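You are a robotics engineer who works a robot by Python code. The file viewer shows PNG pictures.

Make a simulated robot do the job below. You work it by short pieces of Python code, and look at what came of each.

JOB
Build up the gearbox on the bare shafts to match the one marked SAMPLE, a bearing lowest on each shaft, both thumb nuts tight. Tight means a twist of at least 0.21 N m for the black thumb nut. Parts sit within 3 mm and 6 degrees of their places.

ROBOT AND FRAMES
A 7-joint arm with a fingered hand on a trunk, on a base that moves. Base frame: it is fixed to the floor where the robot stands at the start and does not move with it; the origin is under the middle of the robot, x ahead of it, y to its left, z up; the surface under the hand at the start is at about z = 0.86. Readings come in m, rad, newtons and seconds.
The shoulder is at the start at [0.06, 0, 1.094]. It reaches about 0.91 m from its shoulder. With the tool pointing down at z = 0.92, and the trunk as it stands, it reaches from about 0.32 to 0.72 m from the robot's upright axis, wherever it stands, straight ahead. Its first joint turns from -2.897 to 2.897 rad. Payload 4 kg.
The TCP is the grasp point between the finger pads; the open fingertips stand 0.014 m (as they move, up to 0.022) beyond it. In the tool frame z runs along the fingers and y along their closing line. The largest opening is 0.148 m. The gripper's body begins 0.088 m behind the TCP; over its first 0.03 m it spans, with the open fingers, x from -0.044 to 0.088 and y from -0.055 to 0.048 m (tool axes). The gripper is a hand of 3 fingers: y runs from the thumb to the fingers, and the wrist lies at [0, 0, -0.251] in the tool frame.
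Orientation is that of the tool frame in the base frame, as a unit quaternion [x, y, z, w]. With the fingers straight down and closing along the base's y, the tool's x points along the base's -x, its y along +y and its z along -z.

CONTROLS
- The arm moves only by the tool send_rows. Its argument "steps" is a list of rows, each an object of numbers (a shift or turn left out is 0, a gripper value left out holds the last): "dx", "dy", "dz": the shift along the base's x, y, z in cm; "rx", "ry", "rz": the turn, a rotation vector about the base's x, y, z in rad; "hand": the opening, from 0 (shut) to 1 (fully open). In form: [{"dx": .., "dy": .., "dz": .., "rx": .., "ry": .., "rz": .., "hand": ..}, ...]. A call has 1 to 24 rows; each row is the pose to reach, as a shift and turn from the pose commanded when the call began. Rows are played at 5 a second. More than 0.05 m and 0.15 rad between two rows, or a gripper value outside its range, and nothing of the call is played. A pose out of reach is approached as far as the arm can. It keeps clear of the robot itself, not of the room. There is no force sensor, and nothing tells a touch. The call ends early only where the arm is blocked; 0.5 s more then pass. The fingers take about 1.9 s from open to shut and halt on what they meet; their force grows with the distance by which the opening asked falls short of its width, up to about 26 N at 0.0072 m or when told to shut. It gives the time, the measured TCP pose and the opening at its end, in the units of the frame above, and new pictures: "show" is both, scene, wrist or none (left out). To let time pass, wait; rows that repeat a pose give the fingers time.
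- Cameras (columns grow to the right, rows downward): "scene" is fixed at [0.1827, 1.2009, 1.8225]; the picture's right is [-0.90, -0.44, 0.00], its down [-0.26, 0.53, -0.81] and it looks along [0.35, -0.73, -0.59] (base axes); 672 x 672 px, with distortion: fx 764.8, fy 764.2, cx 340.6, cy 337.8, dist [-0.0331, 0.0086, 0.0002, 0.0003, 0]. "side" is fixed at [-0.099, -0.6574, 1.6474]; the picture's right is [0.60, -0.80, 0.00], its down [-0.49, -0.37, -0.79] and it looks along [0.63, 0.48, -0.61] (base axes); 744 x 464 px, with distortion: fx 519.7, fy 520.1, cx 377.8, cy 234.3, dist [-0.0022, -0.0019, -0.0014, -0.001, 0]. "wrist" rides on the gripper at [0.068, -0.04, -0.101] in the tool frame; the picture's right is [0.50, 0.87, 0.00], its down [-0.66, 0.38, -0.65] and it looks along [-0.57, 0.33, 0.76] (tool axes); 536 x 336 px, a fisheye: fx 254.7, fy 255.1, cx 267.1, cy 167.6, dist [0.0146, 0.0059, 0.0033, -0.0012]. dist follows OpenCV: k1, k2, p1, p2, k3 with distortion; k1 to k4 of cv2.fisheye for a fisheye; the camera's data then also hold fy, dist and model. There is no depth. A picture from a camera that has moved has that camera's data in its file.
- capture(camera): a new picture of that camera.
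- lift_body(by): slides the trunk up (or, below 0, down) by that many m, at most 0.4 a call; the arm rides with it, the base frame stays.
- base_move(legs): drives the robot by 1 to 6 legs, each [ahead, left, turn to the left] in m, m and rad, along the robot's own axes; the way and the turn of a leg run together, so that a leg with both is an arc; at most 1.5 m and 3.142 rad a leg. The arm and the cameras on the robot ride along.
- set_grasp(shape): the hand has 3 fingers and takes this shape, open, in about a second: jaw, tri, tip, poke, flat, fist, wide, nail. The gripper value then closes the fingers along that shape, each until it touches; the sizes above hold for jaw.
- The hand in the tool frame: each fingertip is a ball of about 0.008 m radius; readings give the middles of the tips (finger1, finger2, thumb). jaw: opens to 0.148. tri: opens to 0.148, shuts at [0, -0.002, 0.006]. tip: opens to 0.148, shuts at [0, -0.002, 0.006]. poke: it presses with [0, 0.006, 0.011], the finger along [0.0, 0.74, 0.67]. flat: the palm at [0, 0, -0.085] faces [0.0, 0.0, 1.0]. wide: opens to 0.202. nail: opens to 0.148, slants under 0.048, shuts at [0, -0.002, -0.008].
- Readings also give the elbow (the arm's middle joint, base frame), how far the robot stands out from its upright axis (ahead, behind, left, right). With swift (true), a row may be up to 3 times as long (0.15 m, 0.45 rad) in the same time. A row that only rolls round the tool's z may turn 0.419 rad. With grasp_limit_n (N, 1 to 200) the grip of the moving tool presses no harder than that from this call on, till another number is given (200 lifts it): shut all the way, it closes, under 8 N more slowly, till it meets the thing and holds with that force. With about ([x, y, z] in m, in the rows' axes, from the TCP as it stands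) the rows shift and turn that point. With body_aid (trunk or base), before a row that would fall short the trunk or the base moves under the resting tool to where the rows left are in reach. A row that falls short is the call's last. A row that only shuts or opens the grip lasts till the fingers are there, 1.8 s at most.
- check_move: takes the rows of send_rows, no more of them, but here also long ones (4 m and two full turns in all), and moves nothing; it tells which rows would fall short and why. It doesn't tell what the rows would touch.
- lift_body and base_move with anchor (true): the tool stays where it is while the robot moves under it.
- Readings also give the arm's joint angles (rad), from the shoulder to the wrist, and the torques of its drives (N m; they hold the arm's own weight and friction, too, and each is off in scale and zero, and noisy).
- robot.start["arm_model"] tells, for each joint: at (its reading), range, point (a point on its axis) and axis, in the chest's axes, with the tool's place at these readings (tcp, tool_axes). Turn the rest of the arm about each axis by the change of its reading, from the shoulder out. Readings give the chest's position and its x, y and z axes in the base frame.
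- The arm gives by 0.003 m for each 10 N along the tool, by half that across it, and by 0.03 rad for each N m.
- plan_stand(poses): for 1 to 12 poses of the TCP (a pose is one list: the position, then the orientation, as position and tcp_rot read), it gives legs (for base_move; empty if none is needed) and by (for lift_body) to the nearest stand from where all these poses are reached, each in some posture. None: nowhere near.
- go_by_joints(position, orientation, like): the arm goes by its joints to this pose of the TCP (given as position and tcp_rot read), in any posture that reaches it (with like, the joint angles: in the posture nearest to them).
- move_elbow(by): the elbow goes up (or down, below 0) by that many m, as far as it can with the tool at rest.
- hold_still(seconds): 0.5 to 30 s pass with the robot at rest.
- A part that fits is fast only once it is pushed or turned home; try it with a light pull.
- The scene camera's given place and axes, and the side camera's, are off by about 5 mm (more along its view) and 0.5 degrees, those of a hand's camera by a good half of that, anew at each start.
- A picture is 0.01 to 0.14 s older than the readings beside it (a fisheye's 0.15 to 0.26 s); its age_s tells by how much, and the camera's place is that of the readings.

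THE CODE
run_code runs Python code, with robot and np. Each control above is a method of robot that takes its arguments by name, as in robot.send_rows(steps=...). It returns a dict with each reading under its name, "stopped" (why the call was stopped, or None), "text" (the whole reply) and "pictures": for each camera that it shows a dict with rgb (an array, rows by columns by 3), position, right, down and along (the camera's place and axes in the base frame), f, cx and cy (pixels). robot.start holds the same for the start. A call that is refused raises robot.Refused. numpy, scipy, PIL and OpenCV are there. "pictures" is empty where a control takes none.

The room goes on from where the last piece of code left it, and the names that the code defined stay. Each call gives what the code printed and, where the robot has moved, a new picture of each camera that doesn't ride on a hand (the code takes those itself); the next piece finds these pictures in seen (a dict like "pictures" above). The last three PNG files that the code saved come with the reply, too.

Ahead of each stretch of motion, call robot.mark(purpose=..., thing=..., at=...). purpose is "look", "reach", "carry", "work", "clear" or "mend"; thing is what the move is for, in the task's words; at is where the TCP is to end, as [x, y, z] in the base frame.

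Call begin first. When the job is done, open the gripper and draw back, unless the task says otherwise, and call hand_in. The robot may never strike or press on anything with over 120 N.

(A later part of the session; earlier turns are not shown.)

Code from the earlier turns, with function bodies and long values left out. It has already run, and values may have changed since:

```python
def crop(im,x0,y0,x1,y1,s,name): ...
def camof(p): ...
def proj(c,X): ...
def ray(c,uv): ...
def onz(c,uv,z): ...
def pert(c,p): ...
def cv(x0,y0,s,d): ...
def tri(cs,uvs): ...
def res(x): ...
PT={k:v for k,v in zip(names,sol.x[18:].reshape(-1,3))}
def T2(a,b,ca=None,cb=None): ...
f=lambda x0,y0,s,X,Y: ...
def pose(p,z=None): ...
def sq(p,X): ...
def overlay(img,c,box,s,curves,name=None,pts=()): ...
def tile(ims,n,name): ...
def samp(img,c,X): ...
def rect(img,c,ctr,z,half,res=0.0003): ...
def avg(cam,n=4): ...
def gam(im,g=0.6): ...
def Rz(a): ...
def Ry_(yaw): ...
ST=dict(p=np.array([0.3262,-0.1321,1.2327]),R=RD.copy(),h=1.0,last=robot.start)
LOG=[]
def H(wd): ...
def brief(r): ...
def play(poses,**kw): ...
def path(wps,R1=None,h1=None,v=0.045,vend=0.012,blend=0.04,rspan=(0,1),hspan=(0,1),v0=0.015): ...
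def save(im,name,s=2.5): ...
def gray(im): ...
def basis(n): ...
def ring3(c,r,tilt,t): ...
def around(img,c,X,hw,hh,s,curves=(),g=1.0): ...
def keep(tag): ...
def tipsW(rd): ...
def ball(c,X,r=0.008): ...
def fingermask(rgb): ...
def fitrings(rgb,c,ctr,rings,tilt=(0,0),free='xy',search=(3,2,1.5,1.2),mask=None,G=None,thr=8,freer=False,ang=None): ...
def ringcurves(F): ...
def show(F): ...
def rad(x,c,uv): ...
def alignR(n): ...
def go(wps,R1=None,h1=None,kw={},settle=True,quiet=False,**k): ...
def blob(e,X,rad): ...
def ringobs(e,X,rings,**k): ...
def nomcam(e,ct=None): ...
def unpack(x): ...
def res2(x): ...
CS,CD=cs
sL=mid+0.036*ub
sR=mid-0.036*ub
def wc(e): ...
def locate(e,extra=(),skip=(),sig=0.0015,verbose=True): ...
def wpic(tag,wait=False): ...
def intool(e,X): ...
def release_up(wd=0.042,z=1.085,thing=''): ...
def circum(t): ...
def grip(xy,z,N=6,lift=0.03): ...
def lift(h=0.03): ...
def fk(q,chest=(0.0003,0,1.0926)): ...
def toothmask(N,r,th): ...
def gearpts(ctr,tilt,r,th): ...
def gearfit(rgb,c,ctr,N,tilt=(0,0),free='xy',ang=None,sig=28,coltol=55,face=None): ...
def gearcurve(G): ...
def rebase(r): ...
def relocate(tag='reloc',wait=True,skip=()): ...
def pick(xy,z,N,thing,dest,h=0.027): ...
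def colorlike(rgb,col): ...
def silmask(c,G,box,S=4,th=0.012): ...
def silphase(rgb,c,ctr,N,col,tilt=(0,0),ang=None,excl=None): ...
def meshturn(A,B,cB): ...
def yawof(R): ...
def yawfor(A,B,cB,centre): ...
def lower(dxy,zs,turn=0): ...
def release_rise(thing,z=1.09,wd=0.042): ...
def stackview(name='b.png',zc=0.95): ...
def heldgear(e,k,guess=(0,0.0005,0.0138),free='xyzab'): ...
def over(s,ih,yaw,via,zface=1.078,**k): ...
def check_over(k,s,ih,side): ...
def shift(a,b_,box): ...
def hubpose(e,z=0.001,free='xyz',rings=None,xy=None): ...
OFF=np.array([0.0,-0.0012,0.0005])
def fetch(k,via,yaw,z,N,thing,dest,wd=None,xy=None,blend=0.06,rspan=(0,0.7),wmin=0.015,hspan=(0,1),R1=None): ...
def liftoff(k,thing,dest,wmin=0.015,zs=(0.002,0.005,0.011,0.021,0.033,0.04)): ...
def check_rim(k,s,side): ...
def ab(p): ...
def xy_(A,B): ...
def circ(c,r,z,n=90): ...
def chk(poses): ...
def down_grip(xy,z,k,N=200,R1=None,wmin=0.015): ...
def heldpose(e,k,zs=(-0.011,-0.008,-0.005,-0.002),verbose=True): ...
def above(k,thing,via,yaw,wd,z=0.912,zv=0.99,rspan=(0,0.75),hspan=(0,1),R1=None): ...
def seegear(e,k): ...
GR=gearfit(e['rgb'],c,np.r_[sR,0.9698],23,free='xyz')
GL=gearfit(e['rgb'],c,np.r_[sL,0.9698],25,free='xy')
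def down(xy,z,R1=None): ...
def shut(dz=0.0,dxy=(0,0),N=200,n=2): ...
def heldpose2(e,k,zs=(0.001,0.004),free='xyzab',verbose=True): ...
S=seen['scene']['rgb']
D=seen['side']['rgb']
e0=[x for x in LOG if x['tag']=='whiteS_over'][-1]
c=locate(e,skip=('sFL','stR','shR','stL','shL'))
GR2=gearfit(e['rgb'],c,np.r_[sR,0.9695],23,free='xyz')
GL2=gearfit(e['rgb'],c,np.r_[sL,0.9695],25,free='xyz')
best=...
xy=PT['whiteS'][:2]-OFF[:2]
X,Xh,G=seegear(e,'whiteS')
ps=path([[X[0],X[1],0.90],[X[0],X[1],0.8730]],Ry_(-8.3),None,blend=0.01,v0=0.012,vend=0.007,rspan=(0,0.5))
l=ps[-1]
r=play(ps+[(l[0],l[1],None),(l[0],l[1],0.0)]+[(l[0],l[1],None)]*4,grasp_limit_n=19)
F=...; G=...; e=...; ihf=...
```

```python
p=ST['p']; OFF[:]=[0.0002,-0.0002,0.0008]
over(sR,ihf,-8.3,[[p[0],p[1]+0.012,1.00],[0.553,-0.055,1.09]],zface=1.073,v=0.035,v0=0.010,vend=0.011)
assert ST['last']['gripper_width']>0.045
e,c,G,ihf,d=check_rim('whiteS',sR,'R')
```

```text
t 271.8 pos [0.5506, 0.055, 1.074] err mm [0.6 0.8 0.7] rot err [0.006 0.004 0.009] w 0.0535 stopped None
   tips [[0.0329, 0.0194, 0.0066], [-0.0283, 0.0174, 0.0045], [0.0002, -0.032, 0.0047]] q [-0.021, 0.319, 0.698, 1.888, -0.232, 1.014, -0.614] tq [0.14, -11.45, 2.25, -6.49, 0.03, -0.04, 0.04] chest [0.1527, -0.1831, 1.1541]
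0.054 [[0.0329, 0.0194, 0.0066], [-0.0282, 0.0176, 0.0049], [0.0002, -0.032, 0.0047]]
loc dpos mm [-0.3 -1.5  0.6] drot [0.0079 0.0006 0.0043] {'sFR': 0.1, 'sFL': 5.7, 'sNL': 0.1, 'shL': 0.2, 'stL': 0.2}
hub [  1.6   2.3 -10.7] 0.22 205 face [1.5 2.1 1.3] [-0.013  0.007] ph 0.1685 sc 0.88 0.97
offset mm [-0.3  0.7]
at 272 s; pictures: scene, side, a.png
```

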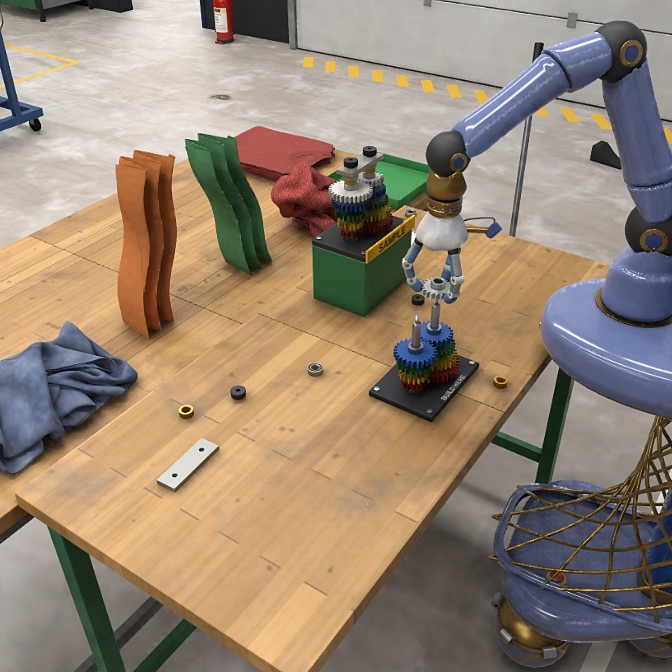

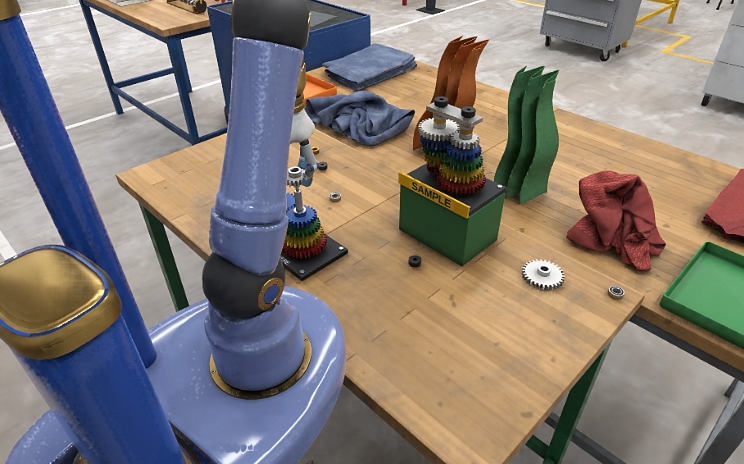

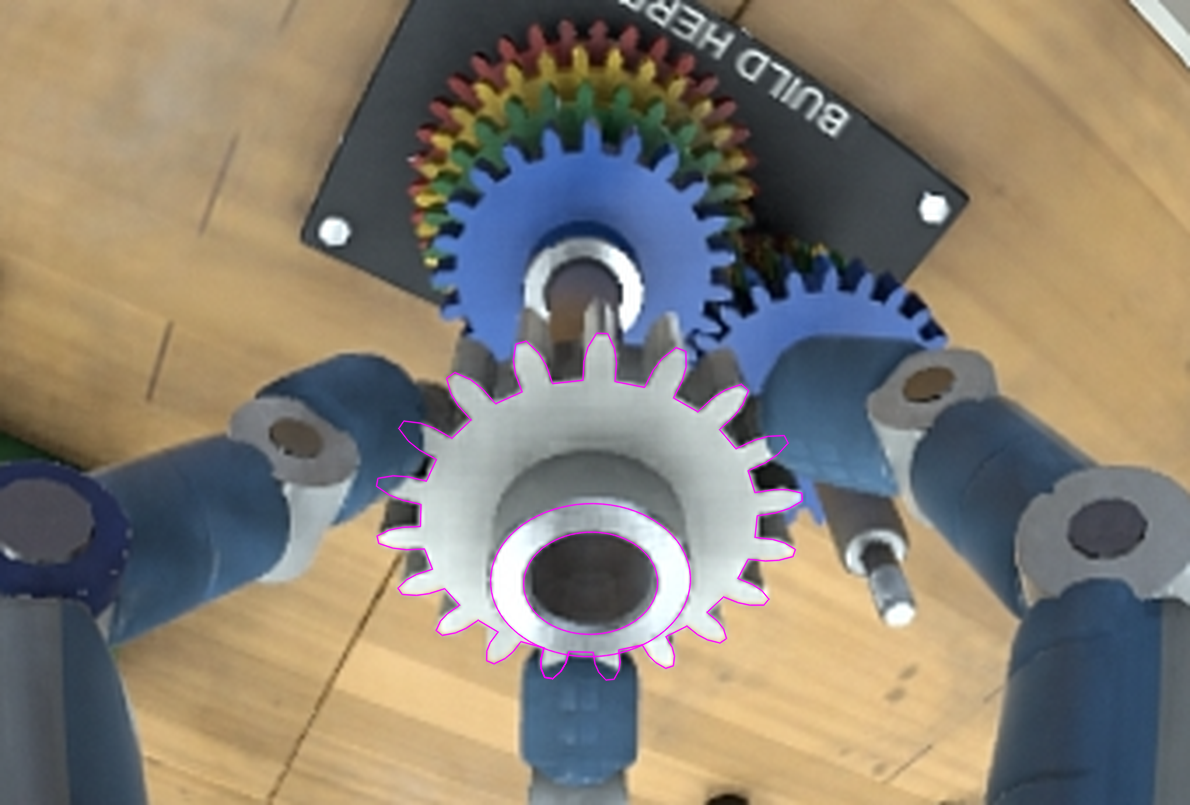

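```python
r=lower(-d,[1.063,1.054,1.048,1.042,1.034,1.023,1.009,0.999,0.9935])
assert r['position'][2]<0.999
release_rise('small white gear',z=1.09,wd=0.076)
e=wpic('whiteS_done',True); c=locate(e,skip=('sFL',))
SEAT=gearfit(e['rgb'],c,np.r_[sR,0.9932],19,free='xyz'); show(SEAT)
SEAT=gearfit(e['rgb'],c,np.r_[SEAT['c'][:2],0.9932],19,free='xy'); show(SEAT)
overlay(e['rgb'],c,(170,0,400,170),5,[gearcurve(SEAT)],'a.png'); stackview()
```

```text
t 274.4 pos [0.5508, 0.0539, 0.9957] err mm [0.5 0.4 2.2] rot err [0.008 0.001 0.007] w 0.0535 stopped None
   tips [[0.0329, 0.0194, 0.0066], [-0.0269, 0.0186, 0.0055], [-0.0003, -0.0313, 0.0048]] q [-0.089, 0.456, 0.623, 1.981, -0.351, 0.81, -0.522] tq [0.88, -12.03, 1.15, -5.45, -0.41, -0.07, -0.02] chest [0.1524, -0.1831, 1.1542]
loc dpos mm [ 1.  -1.4  0.1] drot [0.0079 0.0014 0.0081] {'sFR': 0.1, 'sNL': 0.1, 'shL': 0.5, 'shR': 0.2, 'stL': 0.1, 'stR': 0.1, 'brg3': 0.1}
{'c': array([0.5499, 0.056 , 0.9928]), 'tilt': array([0., 0.]), 'ph': np.float64(0.1836), 'N': np.int64(19), 'score': np.float64(0.9505), 'frac': np.float64(0.8377)}
{'c': array([0.5498, 0.0559, 0.9932]), 'tilt': array([0., 0.]), 'ph': np.float64(0.1835), 'N': np.int64(19), 'score': np.float64(0.9505), 'frac': np.float64(0.8421)}
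at 278 s; pictures: scene, side, a.png, b.png
```

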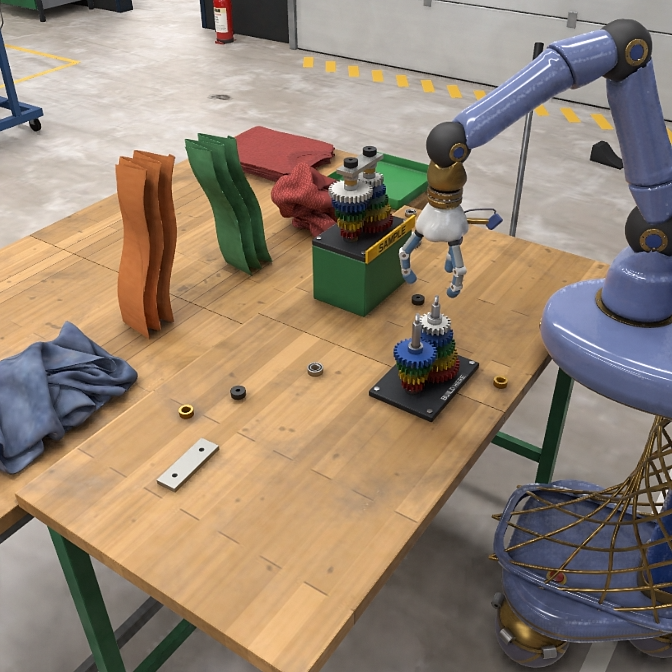

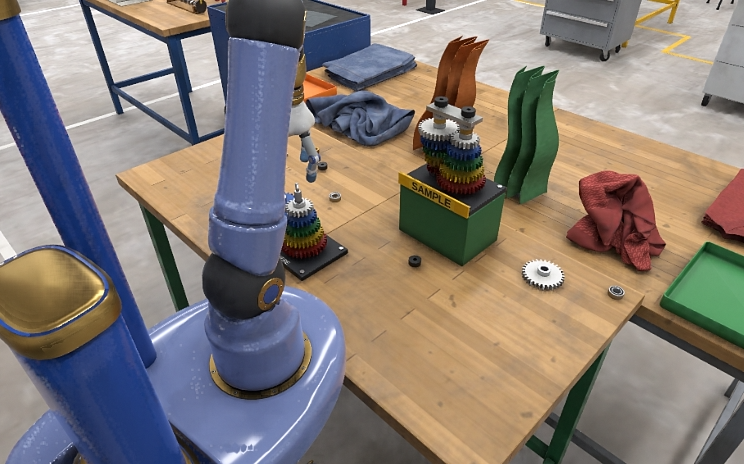

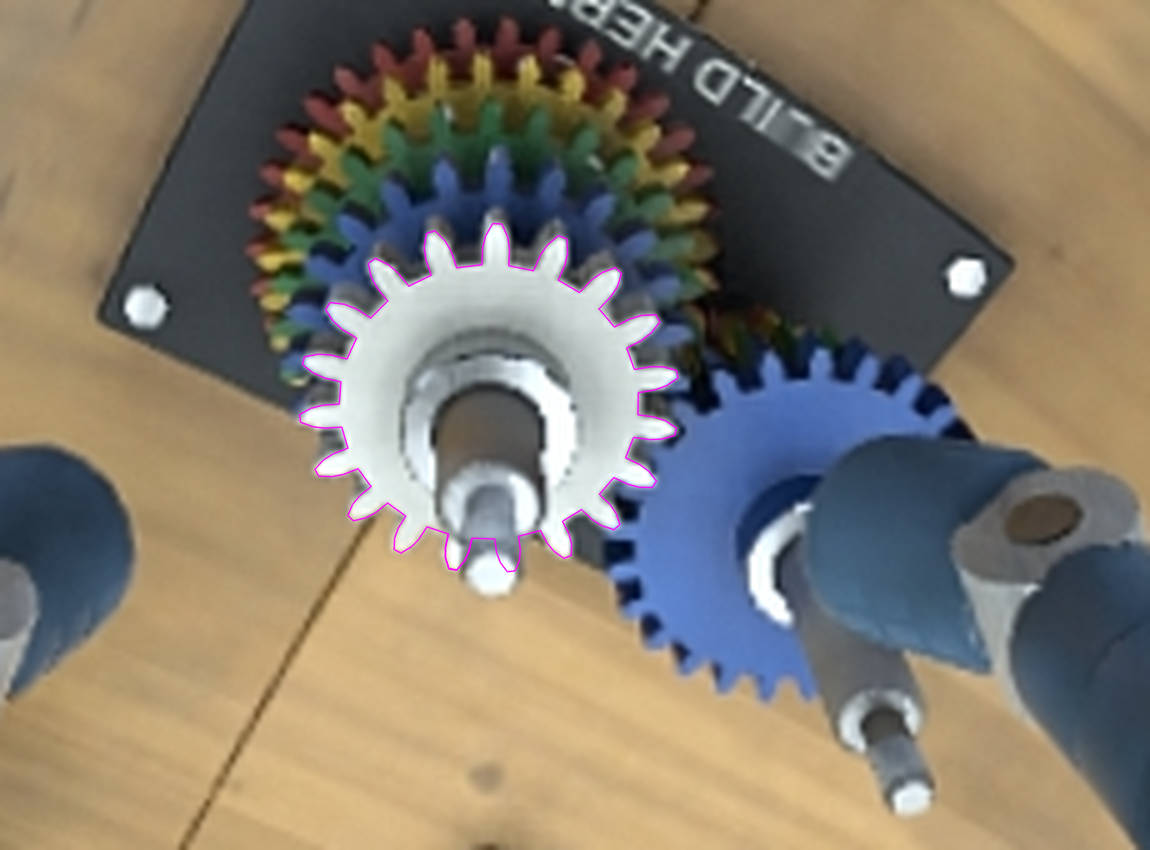

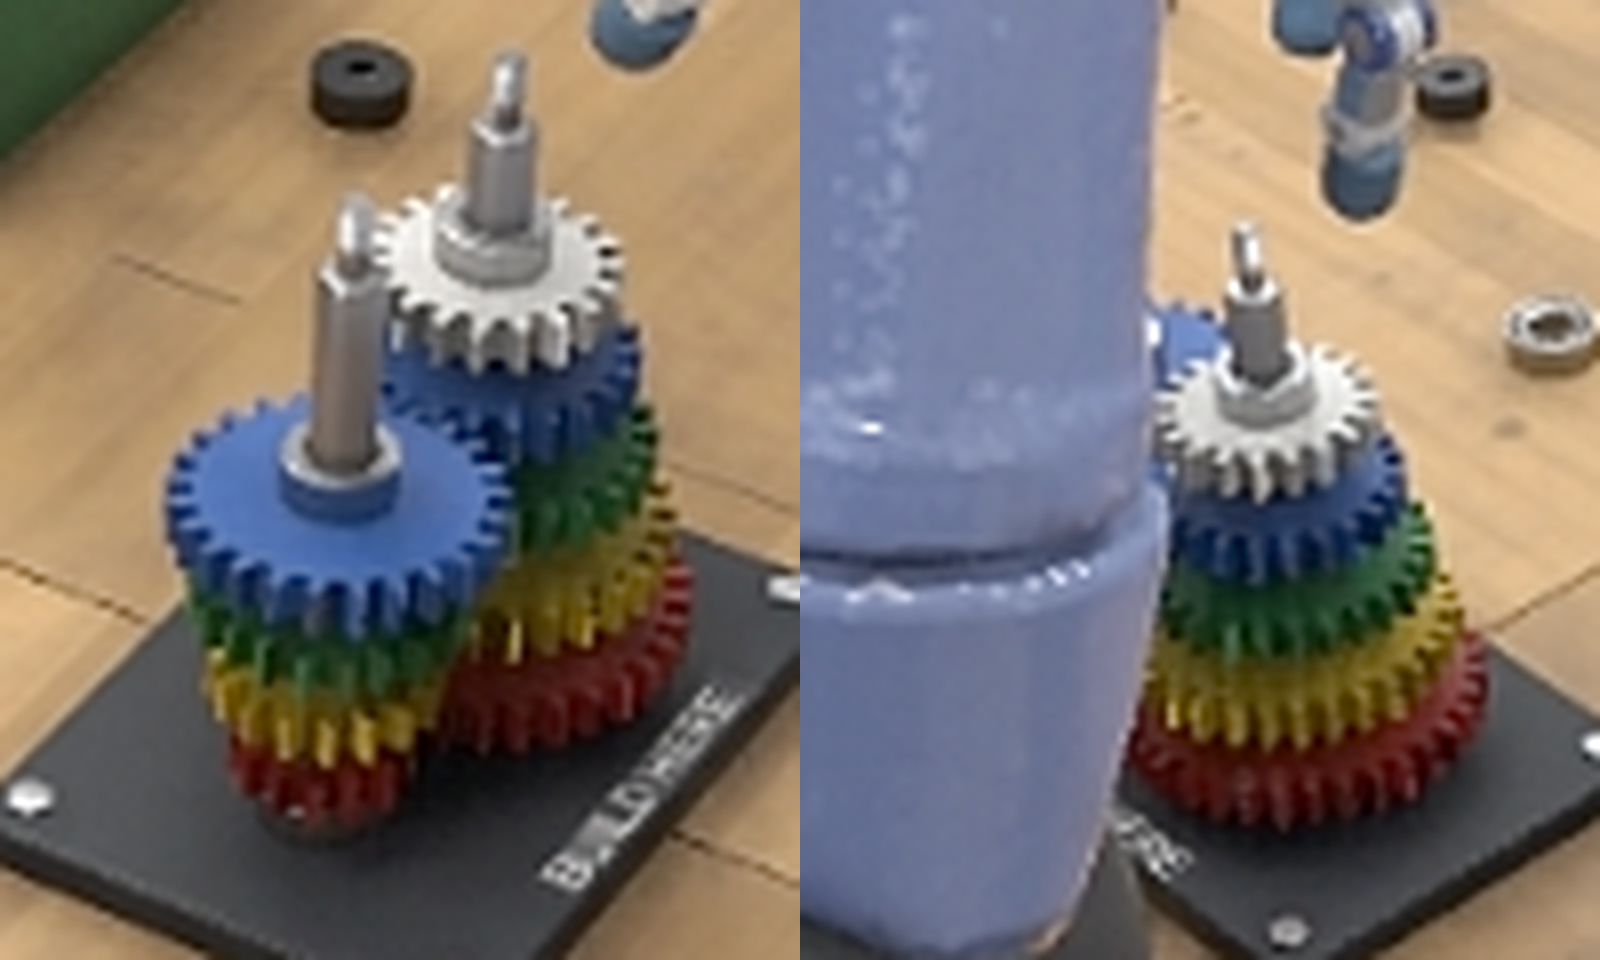

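```python
OFF[:]=[0.0,0.0,0.0005]
g=PT['whiteB']; chk([([0.60,-0.43,1.02],Ry_(-60)),([g[0],g[1],0.97],Ry_(-64)),([g[0],g[1],0.874],Ry_(-64))])
xy=g[:2]-OFF[:2]
robot.mark(purpose='reach',thing='big white gear',at=[float(xy[0]),float(xy[1]),0.874])
go([[0.552,-0.08,1.09],[0.60,-0.43,1.01],[xy[0],xy[1],0.965],[xy[0],xy[1],0.912]],Ry_(-64),H(0.105),blend=0.09,rspan=(0,0.8),v0=0.02,vend=0.012,settle=True)
e=wpic('whiteB_above'); X,Xh,G=seegear(e,'whiteB')
```

```text
every row is in reach
fingertips at the last pose, as now bent (base frame): [[0.809, -0.383, 0.87], [0.845, -0.455, 0.87], [0.765, -0.45, 0.87]]
t 281.9 pos [0.8055, -0.4292, 0.9131] err mm [0.  0.3 1.1] rot err [ 0.005 -0.008  0.01 ] w 0.1034 stopped None
   tips [[0.0518, 0.0305, 0.0058], [-0.052, 0.0303, 0.006], [0.0, -0.0601, 0.0065]] q [0.456, 1.187, 0.157, 0.759, -0.148, 1.197, -0.803] tq [0.13, -21.48, 0.73, -7.33, -0.02, 0.1, 0.04] chest [0.1527, -0.1832, 1.1538]
hub [ 0.8071 -0.4308  0.8837] 0.2 235 face [ 0.8067 -0.4307  0.8721] ph 0.093 sc 0.95
at 282 s; pictures: scene, side, a.png
```

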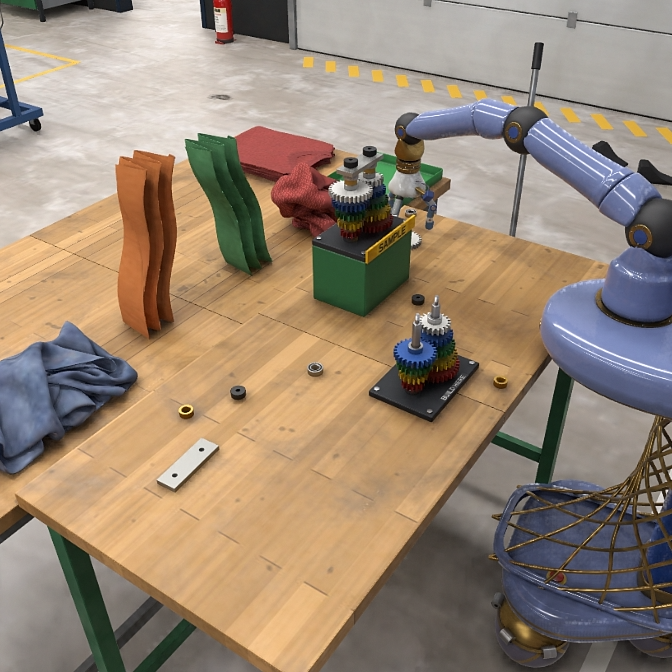

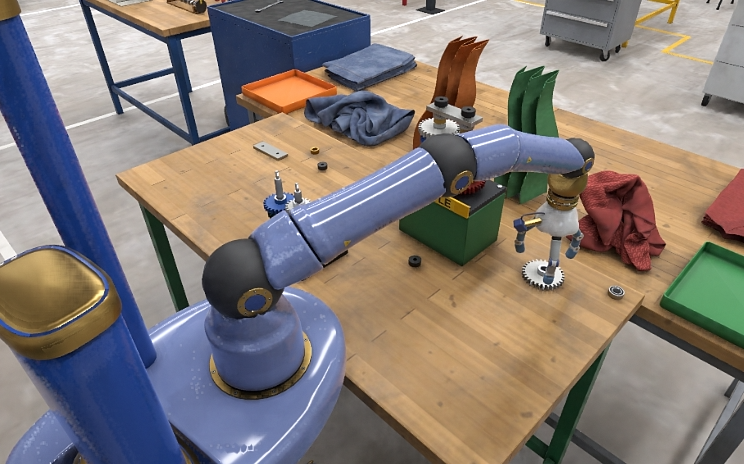

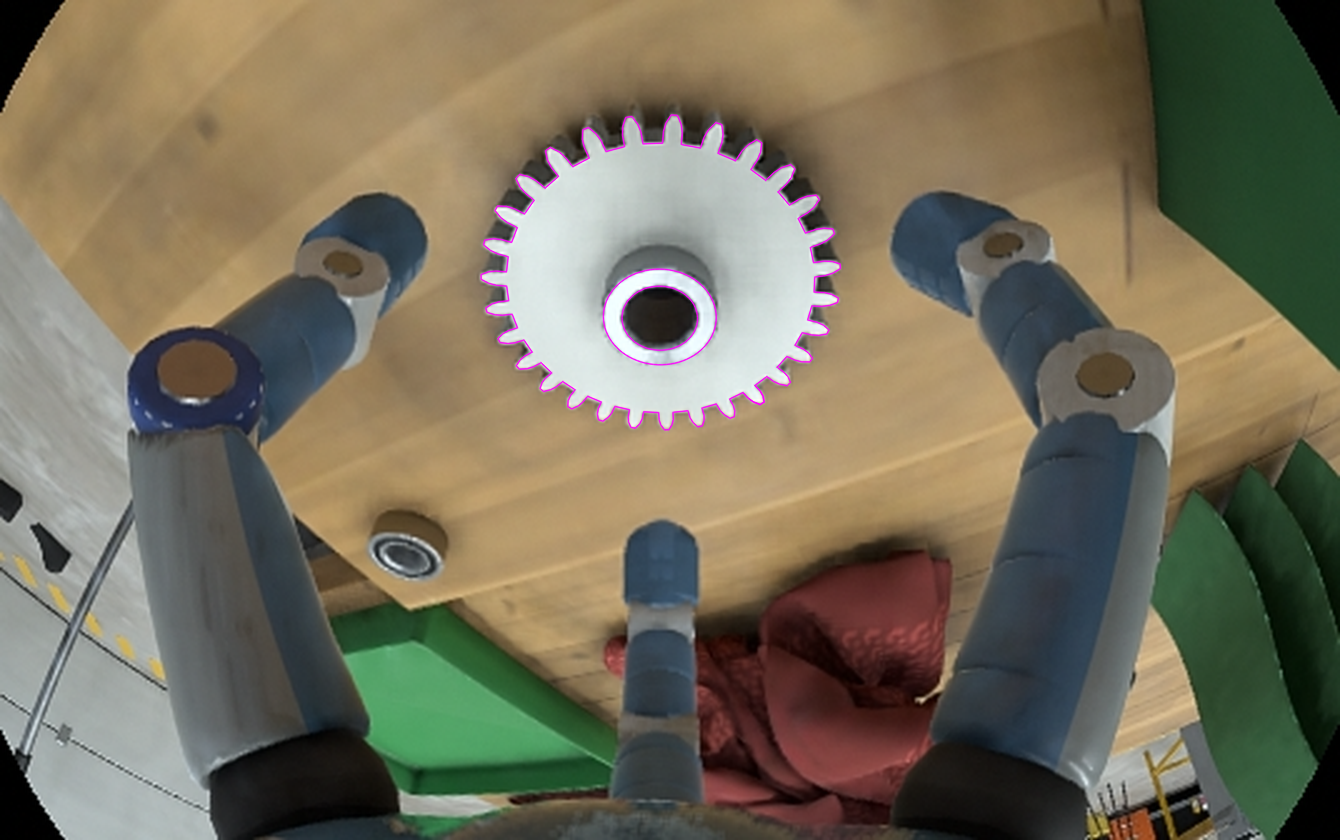

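```python
ps=path([[X[0],X[1],0.90],[X[0],X[1],0.8740]],None,None,blend=0.01,v0=0.012,vend=0.007); l=ps[-1]
r=play(ps+[(l[0],l[1],None),(l[0],l[1],0.0)]+[(l[0],l[1],None)]*4,grasp_limit_n=21); brief(r)
e=wpic('whiteB_grip'); F,G,ihf=heldpose2(e,'whiteB')
if ihf[2]<0.004:
    e=liftoff('whiteB','big white gear',[sL[0],sL[1],0.995],wmin=0.07); F,G,ihf=heldpose2(e,'whiteB')
overlay(e['rgb'],wc(e),(130,40,410,240),4.5,[gearcurve(G)]+ringcurves(F),'a.png');
```

```text
t 285.2 pos [0.8075, -0.4316, 0.8763] err mm [ 0.8 -0.9  2.3] rot err [ 0.006 -0.006  0.01 ] w 0.081 stopped None
   tips [[0.0445, 0.0251, 0.0054], [-0.0418, 0.022, 0.005], [-0.0006, -0.0484, 0.0062]] q [0.454, 1.264, 0.154, 0.724, -0.152, 1.155, -0.805] tq [-0.61, -22.74, 0.98, -7.09, 0.18, 0.0, 0.04] chest [0.1528, -0.1834, 1.1537]
hub [  2.1   0.2 -10.7] 0.21 221 face [2.2 0.  1.3] [0.011 0.006] ph 0.0702 sc 0.92 1.0
t 287.5 pos [0.8064, -0.4302, 0.9157] err mm [-0.3  0.5  1.7] rot err [ 0.004 -0.005  0.01 ] w 0.0803 stopped None
   tips [[0.0461, 0.0256, 0.0056], [-0.0394, 0.0245, 0.0052], [0.0, -0.0467, 0.0064]] q [0.454, 1.192, 0.155, 0.744, -0.147, 1.208, -0.805] tq [-0.05, -24.67, 1.02, -8.5, -0.01, -0.02, 0.09] chest [0.1531, -0.1834, 1.1537]
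circum (array([0.0036, 0.0018]), np.float64(0.048657583758402664))
hub [  3.9   2.3 -10.3] 0.21 206 face [3.9 2.  1.7] [0.01  0.011] ph 0.1063 sc 0.91 1.0
at 288 s; pictures: scene, side, a.png
```

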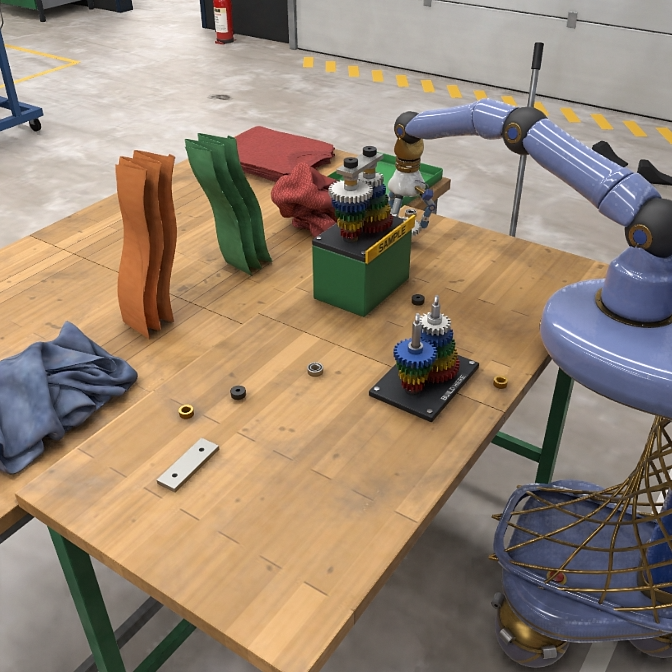

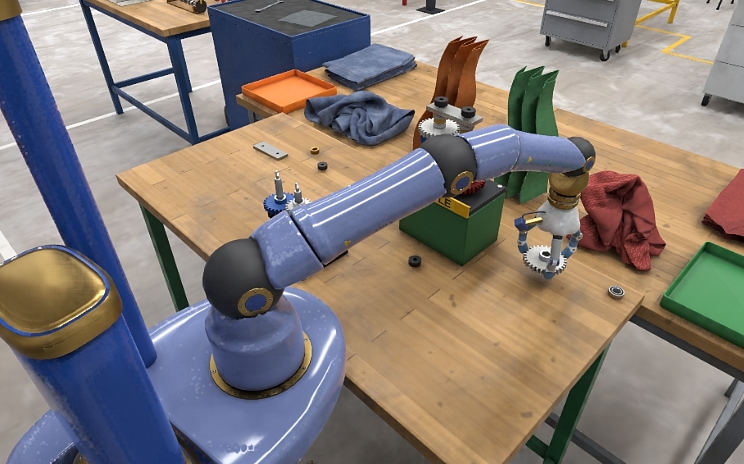

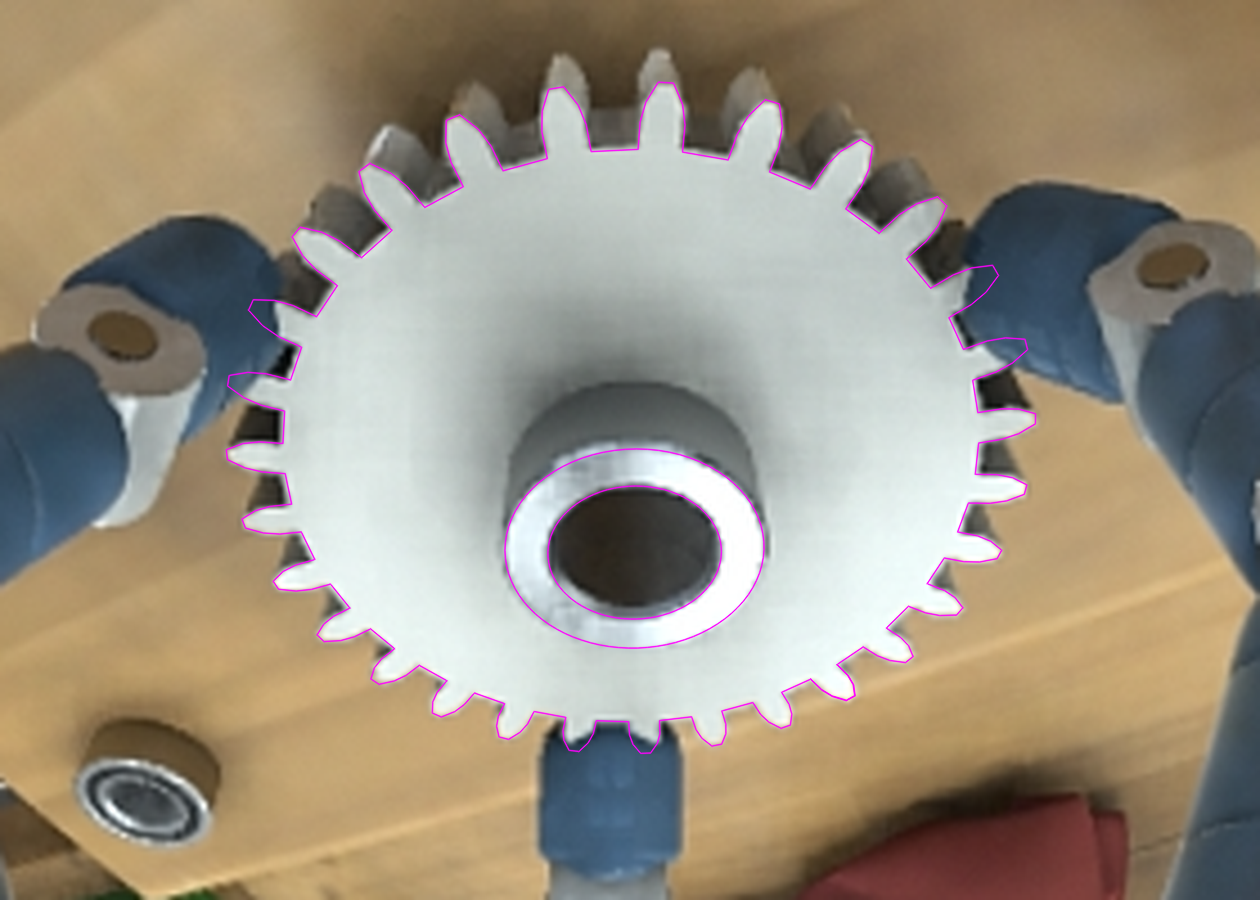

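```python
yw=yawfor(SEAT,G,sL,-66); print(yw); OFF[:]=[0.0004,-0.0008,0.0003]
p=ST['p']
over(sL,ihf,yw,[[0.595,-0.43,0.94],[0.555,-0.17,0.975],[0.555,-0.07,1.092]],zface=1.075,v=0.038,v0=0.011,vend=0.011,blend=0.07)
assert ST['last']['gripper_width']>0.07
e,c,G,ihf,d=check_rim('whiteB',sL,'L'); print('turn deg',np.degrees(meshturn(SEAT,G,sL)))
overlay(e['rgb'],c,(100,0,440,230),3.5,[gearcurve(G),(gearcurve(SEAT),(0,255,255))],'a.png');
```

```text
-64.07817611111564
t 292.7 pos [0.5579, 0.1239, 1.0782] err mm [-0.3  0.7  1.8] rot err [-0.    -0.004  0.01 ] w 0.0798 stopped None
   tips [[0.0456, 0.0269, 0.0058], [-0.0402, 0.0246, 0.0063], [0.0002, -0.0457, 0.0054]] q [-0.36, 0.421, 0.473, 1.686, -0.216, 1.082, 0.44] tq [0.3, -15.56, 2.06, -7.89, 0.05, -0.11, 0.03] chest [0.1529, -0.1834, 1.1542]
0.0797 [[0.0456, 0.0269, 0.0058], [-0.0402, 0.0246, 0.0063], [0.0002, -0.0457, 0.0054]]
loc dpos mm [0.3 1.2 1.5] drot [-0.0169  0.0277  0.0354] {'sFR': 1.5, 'sNR': 5.7, 'sFL': 0.1, 'shR': 0.6, 'stR': 0.2}
hub [ 3.4  3.8 -9.6] 0.3 214 face [3.5 3.6 2.4] [0.042 0.022] ph 0.1333 sc 0.89 1.0
offset mm [0.  2.9]
turn deg -1.6247336478459546
at 293 s; pictures: scene, side, a.png
```

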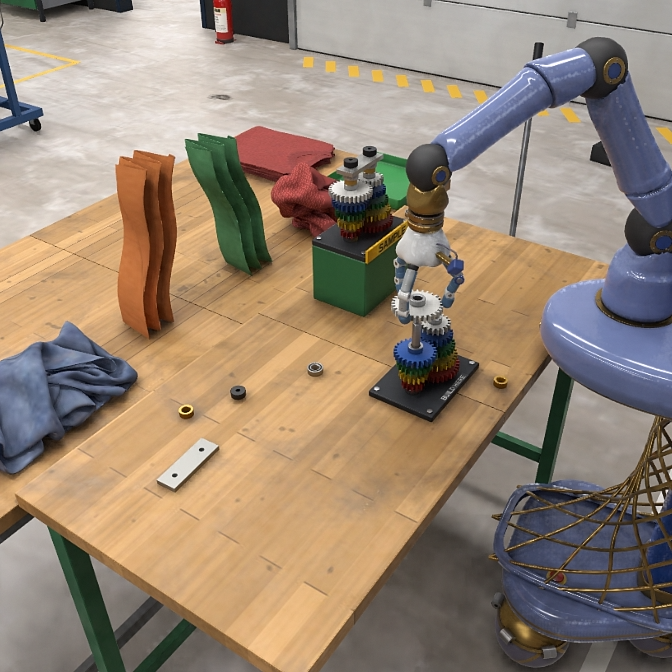

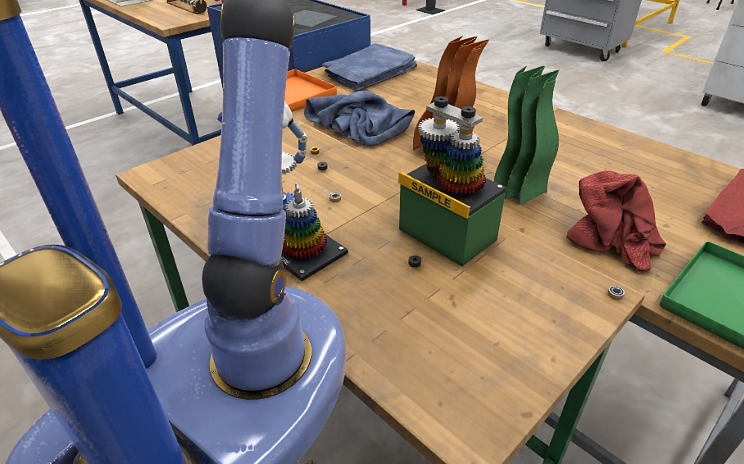

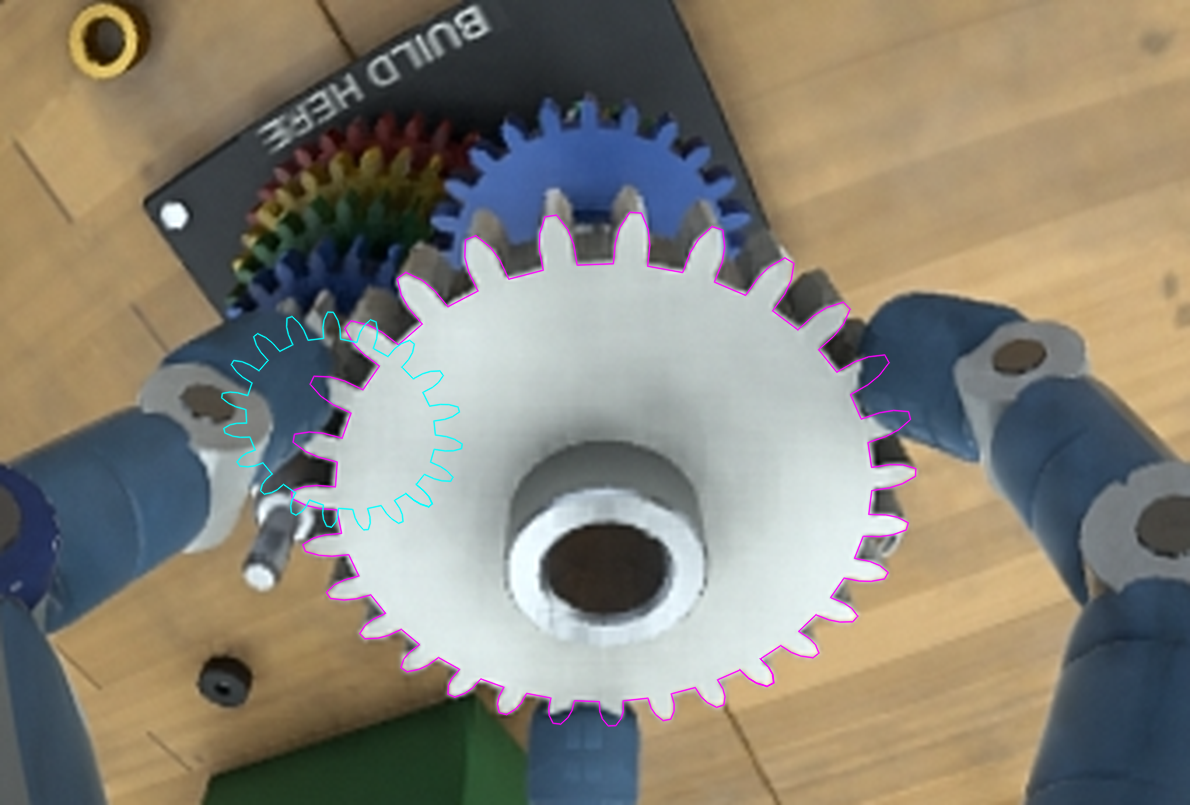

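```python
c=locate(e,skip=('stL','shL','sFR','sFL','sNL','brg3'))
F,G,ihf=heldpose2(e,'whiteB'); d=(G['c'][:2]+F['c'][:2]-0.012*G['tilt'])/2-sL; print('offset mm',(d*1000).round(1),'turn',np.degrees(meshturn(SEAT,G,sL)))
B2=gearfit(e['rgb'],c,np.r_[sL,0.9693],25,free='xy',ang=(75,215)); show(B2); print(GL2['c'],GL2['ph'])
BU=[(0.0091,0,1),(0.0135,0,-1)]
Fb=fitrings(e['rgb'],c,PT['bush1'],BU,free='xy',freer=True); print(Fb['c'],Fb['r'],Fb['med'],Fb['n'],PT['bush1'])
overlay(e['rgb'],c,(100,0,440,230),3.5,[gearcurve(G),(gearcurve(SEAT),(0,255,255)),(gearcurve(B2),(255,255,0))]+ringcurves(Fb),'a.png',pts=[PT['nutA'],PT['stR'],PT['sNR']]);
```

```text
loc dpos mm [ 0.4 -1.1 -0.6] drot [-0.0003 -0.0067  0.0027] {'sNR': 0.1, 'shR': 0.2, 'stR': 0.1}
hub [ 3.4  3.8 -9.7] 0.29 216 face [3.5 3.6 2.3] [0.007 0.003] ph 0.103 sc 0.89 1.0
offset mm [2.4 0.2] turn 0.1157804736403597
{'c': array([0.5596, 0.1261, 0.9693]), 'tilt': array([0., 0.]), 'ph': np.float64(0.0544), 'N': np.int64(25), 'score': np.float64(0.9439), 'frac': np.float64(0.34)}
[0.5592 0.1289 0.9688] 0.05476005902457335
[0.4154 0.0196 0.8724] [0.009  0.0135] 0.10082742464929134 231 [0.416  0.0203 0.8724]
at 293 s; pictures: a.png
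```

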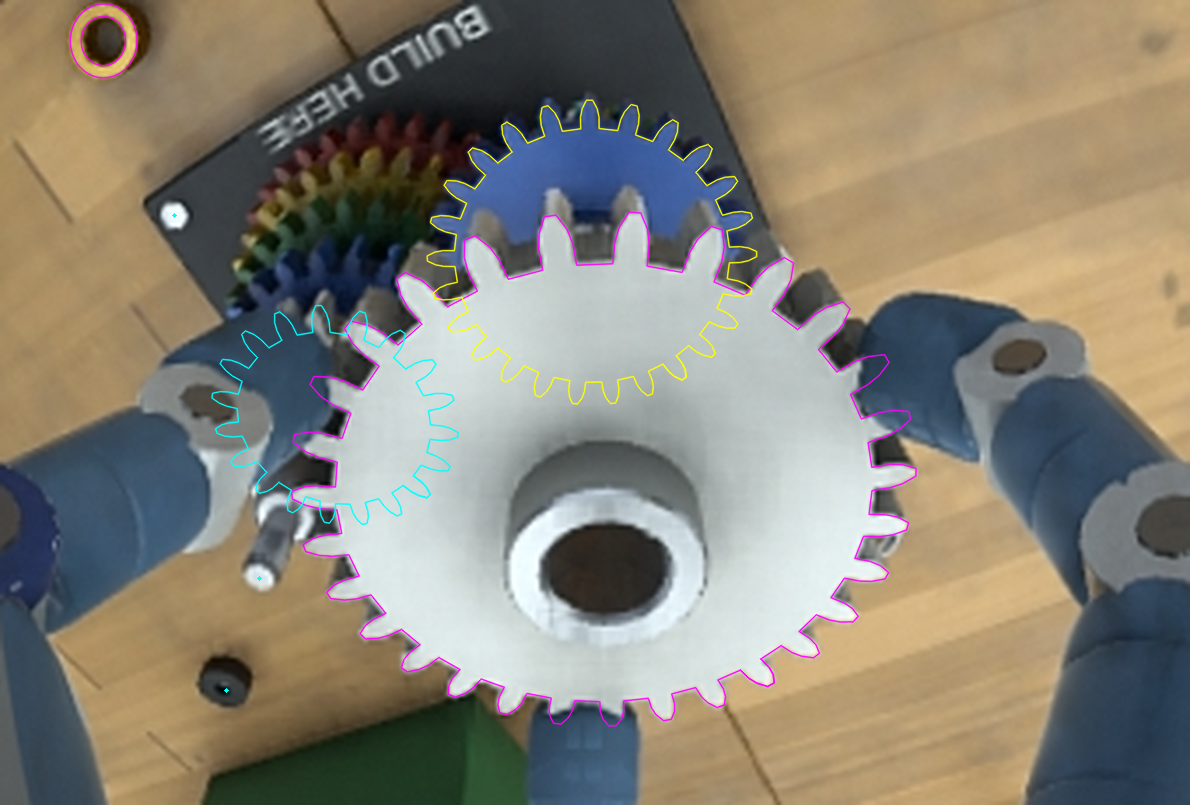

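```python
d=np.array([0.0021,0.0003])
r=lower(-d,[1.066,1.056,1.049,1.043,1.035,1.025,1.016,1.011])
e=wpic('whiteB_low'); F,G2,ihf=heldpose2(e,'whiteB'); print('turn (camera as commanded)',np.degrees(meshturn(SEAT,G2,sL)))
overlay(e['rgb'],wc(e),(100,30,420,240),4,[gearcurve(G2),(gearcurve(SEAT),(0,255,255))],'a.png');
```

```text
t 295.2 pos [0.5572, 0.1236, 1.012] err mm [1.1 0.7 1. ] rot err [ 0.001 -0.006  0.01 ] w 0.0796 stopped None
   tips [[0.0452, 0.0279, 0.0068], [-0.0402, 0.0246, 0.0063], [0.0002, -0.0457, 0.0054]] q [-0.363, 0.511, 0.469, 1.78, -0.286, 0.913, 0.497] tq [-0.24, -16.28, 2.52, -7.12, 0.17, -0.13, 0.01] chest [0.153, -0.1834, 1.1547]
hub [ 3.1  4.2 -9.5] 0.28 175 face [3.2 4.1 2.5] [0.011 0.001] ph 0.0933 sc 0.9 0.93
turn (camera as commanded) 0.6686191633502172
at 295 s; pictures: scene, side, a.png
```

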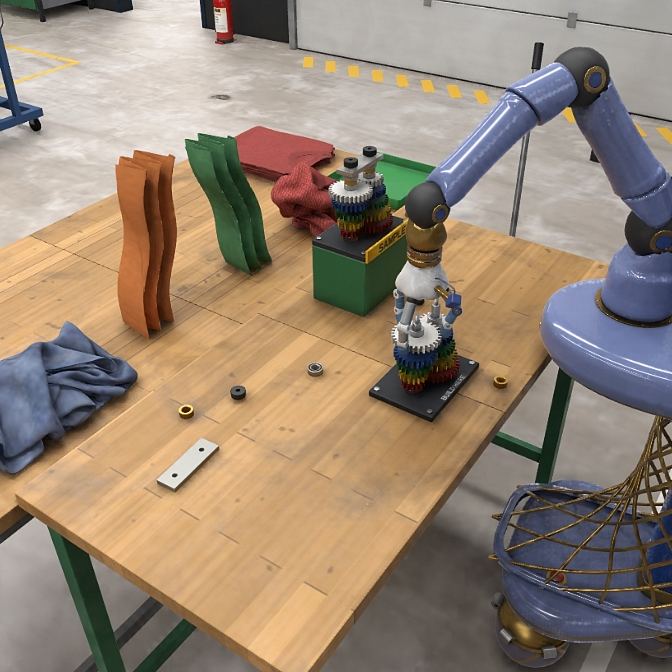

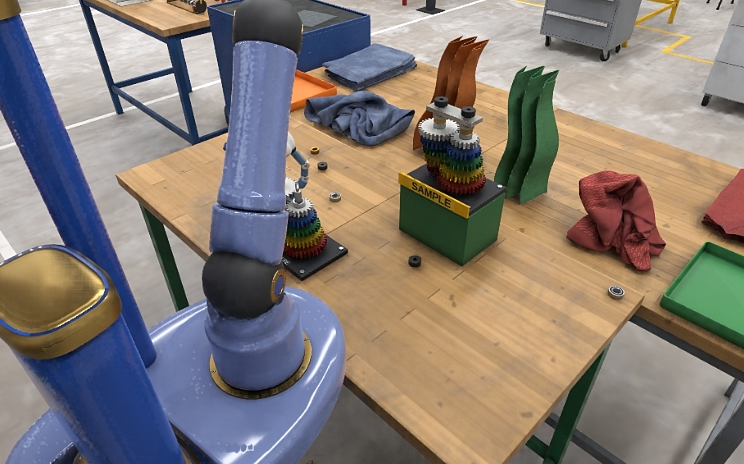

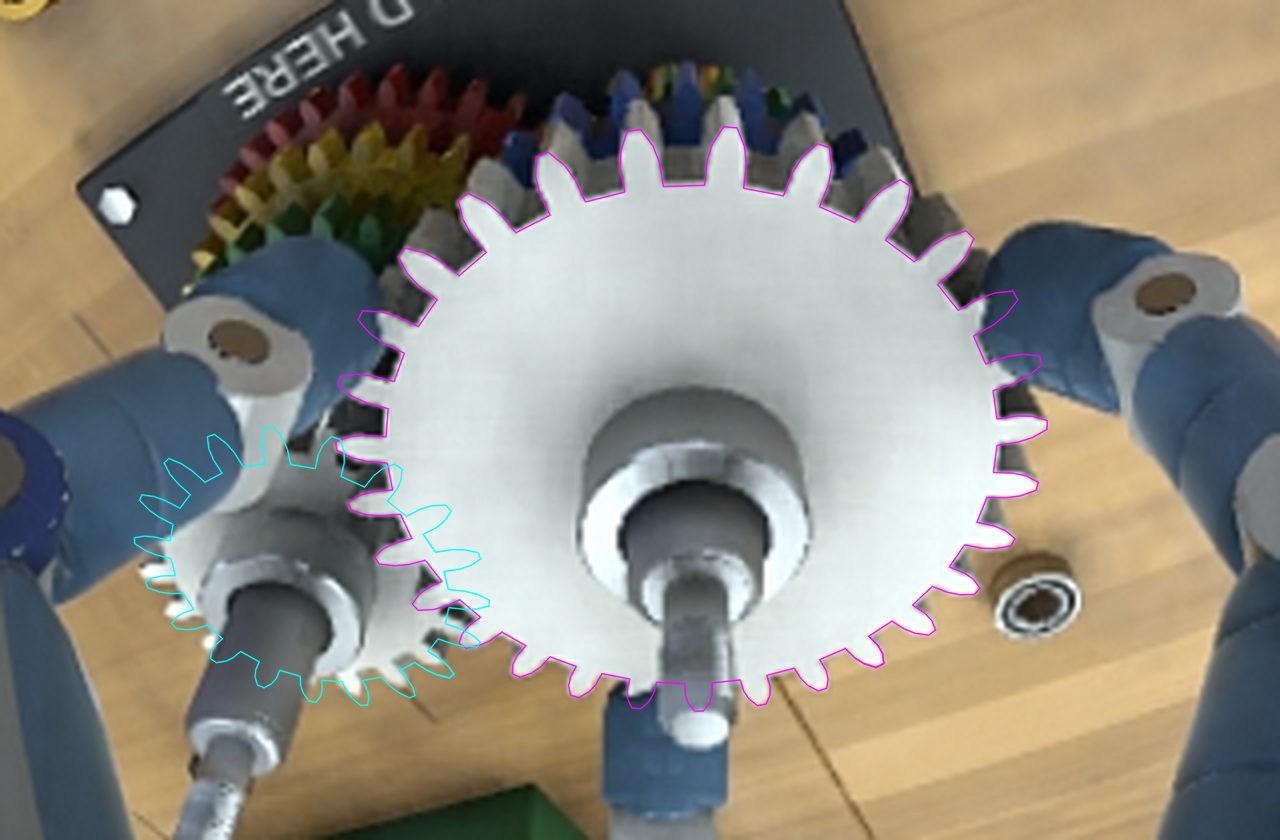

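```python
r=lower(np.zeros(2),[1.006,1.001,0.997,0.9945],turn=np.radians(0.25))
e=wpic('whiteB_in'); F,G2,ihf=heldpose2(e,'whiteB')
overlay(e['rgb'],wc(e),(100,30,420,240),4,[gearcurve(G2)],'c.png')
if r['position'][2]<0.999 and ihf[2]>0.0005:
    release_rise('big white gear',z=1.09,wd=0.107)
    e=wpic('whiteB_done',True); c=locate(e,skip=('sFR',))
    GL=gearfit(e['rgb'],c,np.r_[sL,0.9932],29,free='xyz'); show(GL)
    GR=gearfit(e['rgb'],c,np.r_[sR,0.9932],19,free='xy'); show(GR); print('mesh err deg',np.degrees(meshturn(GR,GL,sL)))
    overlay(e['rgb'],c,(130,0,360,170),5,[gearcurve(GL),(gearcurve(GR),(0,255,255))],'a.png'); stackview()
```

```text
t 296.2 pos [0.5571, 0.1229, 0.998] err mm [ 1.  -0.   3.5] rot err [ 0.003 -0.007  0.004] w 0.0791 stopped None
   tips [[0.0452, 0.0279, 0.0068], [-0.0402, 0.0246, 0.0063], [0.0002, -0.0457, 0.0054]] q [-0.372, 0.532, 0.457, 1.798, -0.3, 0.873, 0.51] tq [-0.96, -13.72, 2.32, -5.45, 0.18, 0.25, 0.04] chest [0.1525, -0.1832, 1.1548]
hub [ 3.2  4.2 -9.5] 0.24 153 face [3.2 4.1 2.5] [0.011 0.003] ph 0.0954 sc 0.89 0.88
loc dpos mm [-0.7 -1.2  0.7] drot [ 0.0012 -0.0065  0.0035] {'sNR': 0.2, 'sFL': 1.4, 'shL': 0.1, 'shR': 0.2, 'stL': 2.7, 'stR': 0.1, 'brg3': 0.1}
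{'c': array([0.5591, 0.1262, 0.9935]), 'tilt': array([0., 0.]), 'ph': np.float64(0.097), 'N': np.int64(29), 'score': np.float64(0.917), 'frac': np.float64(1.0)}
{'c': array([0.5495, 0.0539, 0.9932]), 'tilt': array([0., 0.]), 'ph': np.float64(0.1833), 'N': np.int64(19), 'score': np.float64(0.8877), 'frac': np.float64(0.8158)}
mesh err deg 0.47170672372541256
at 300 s; pictures: scene, side, c.png, a.png, b.png
```

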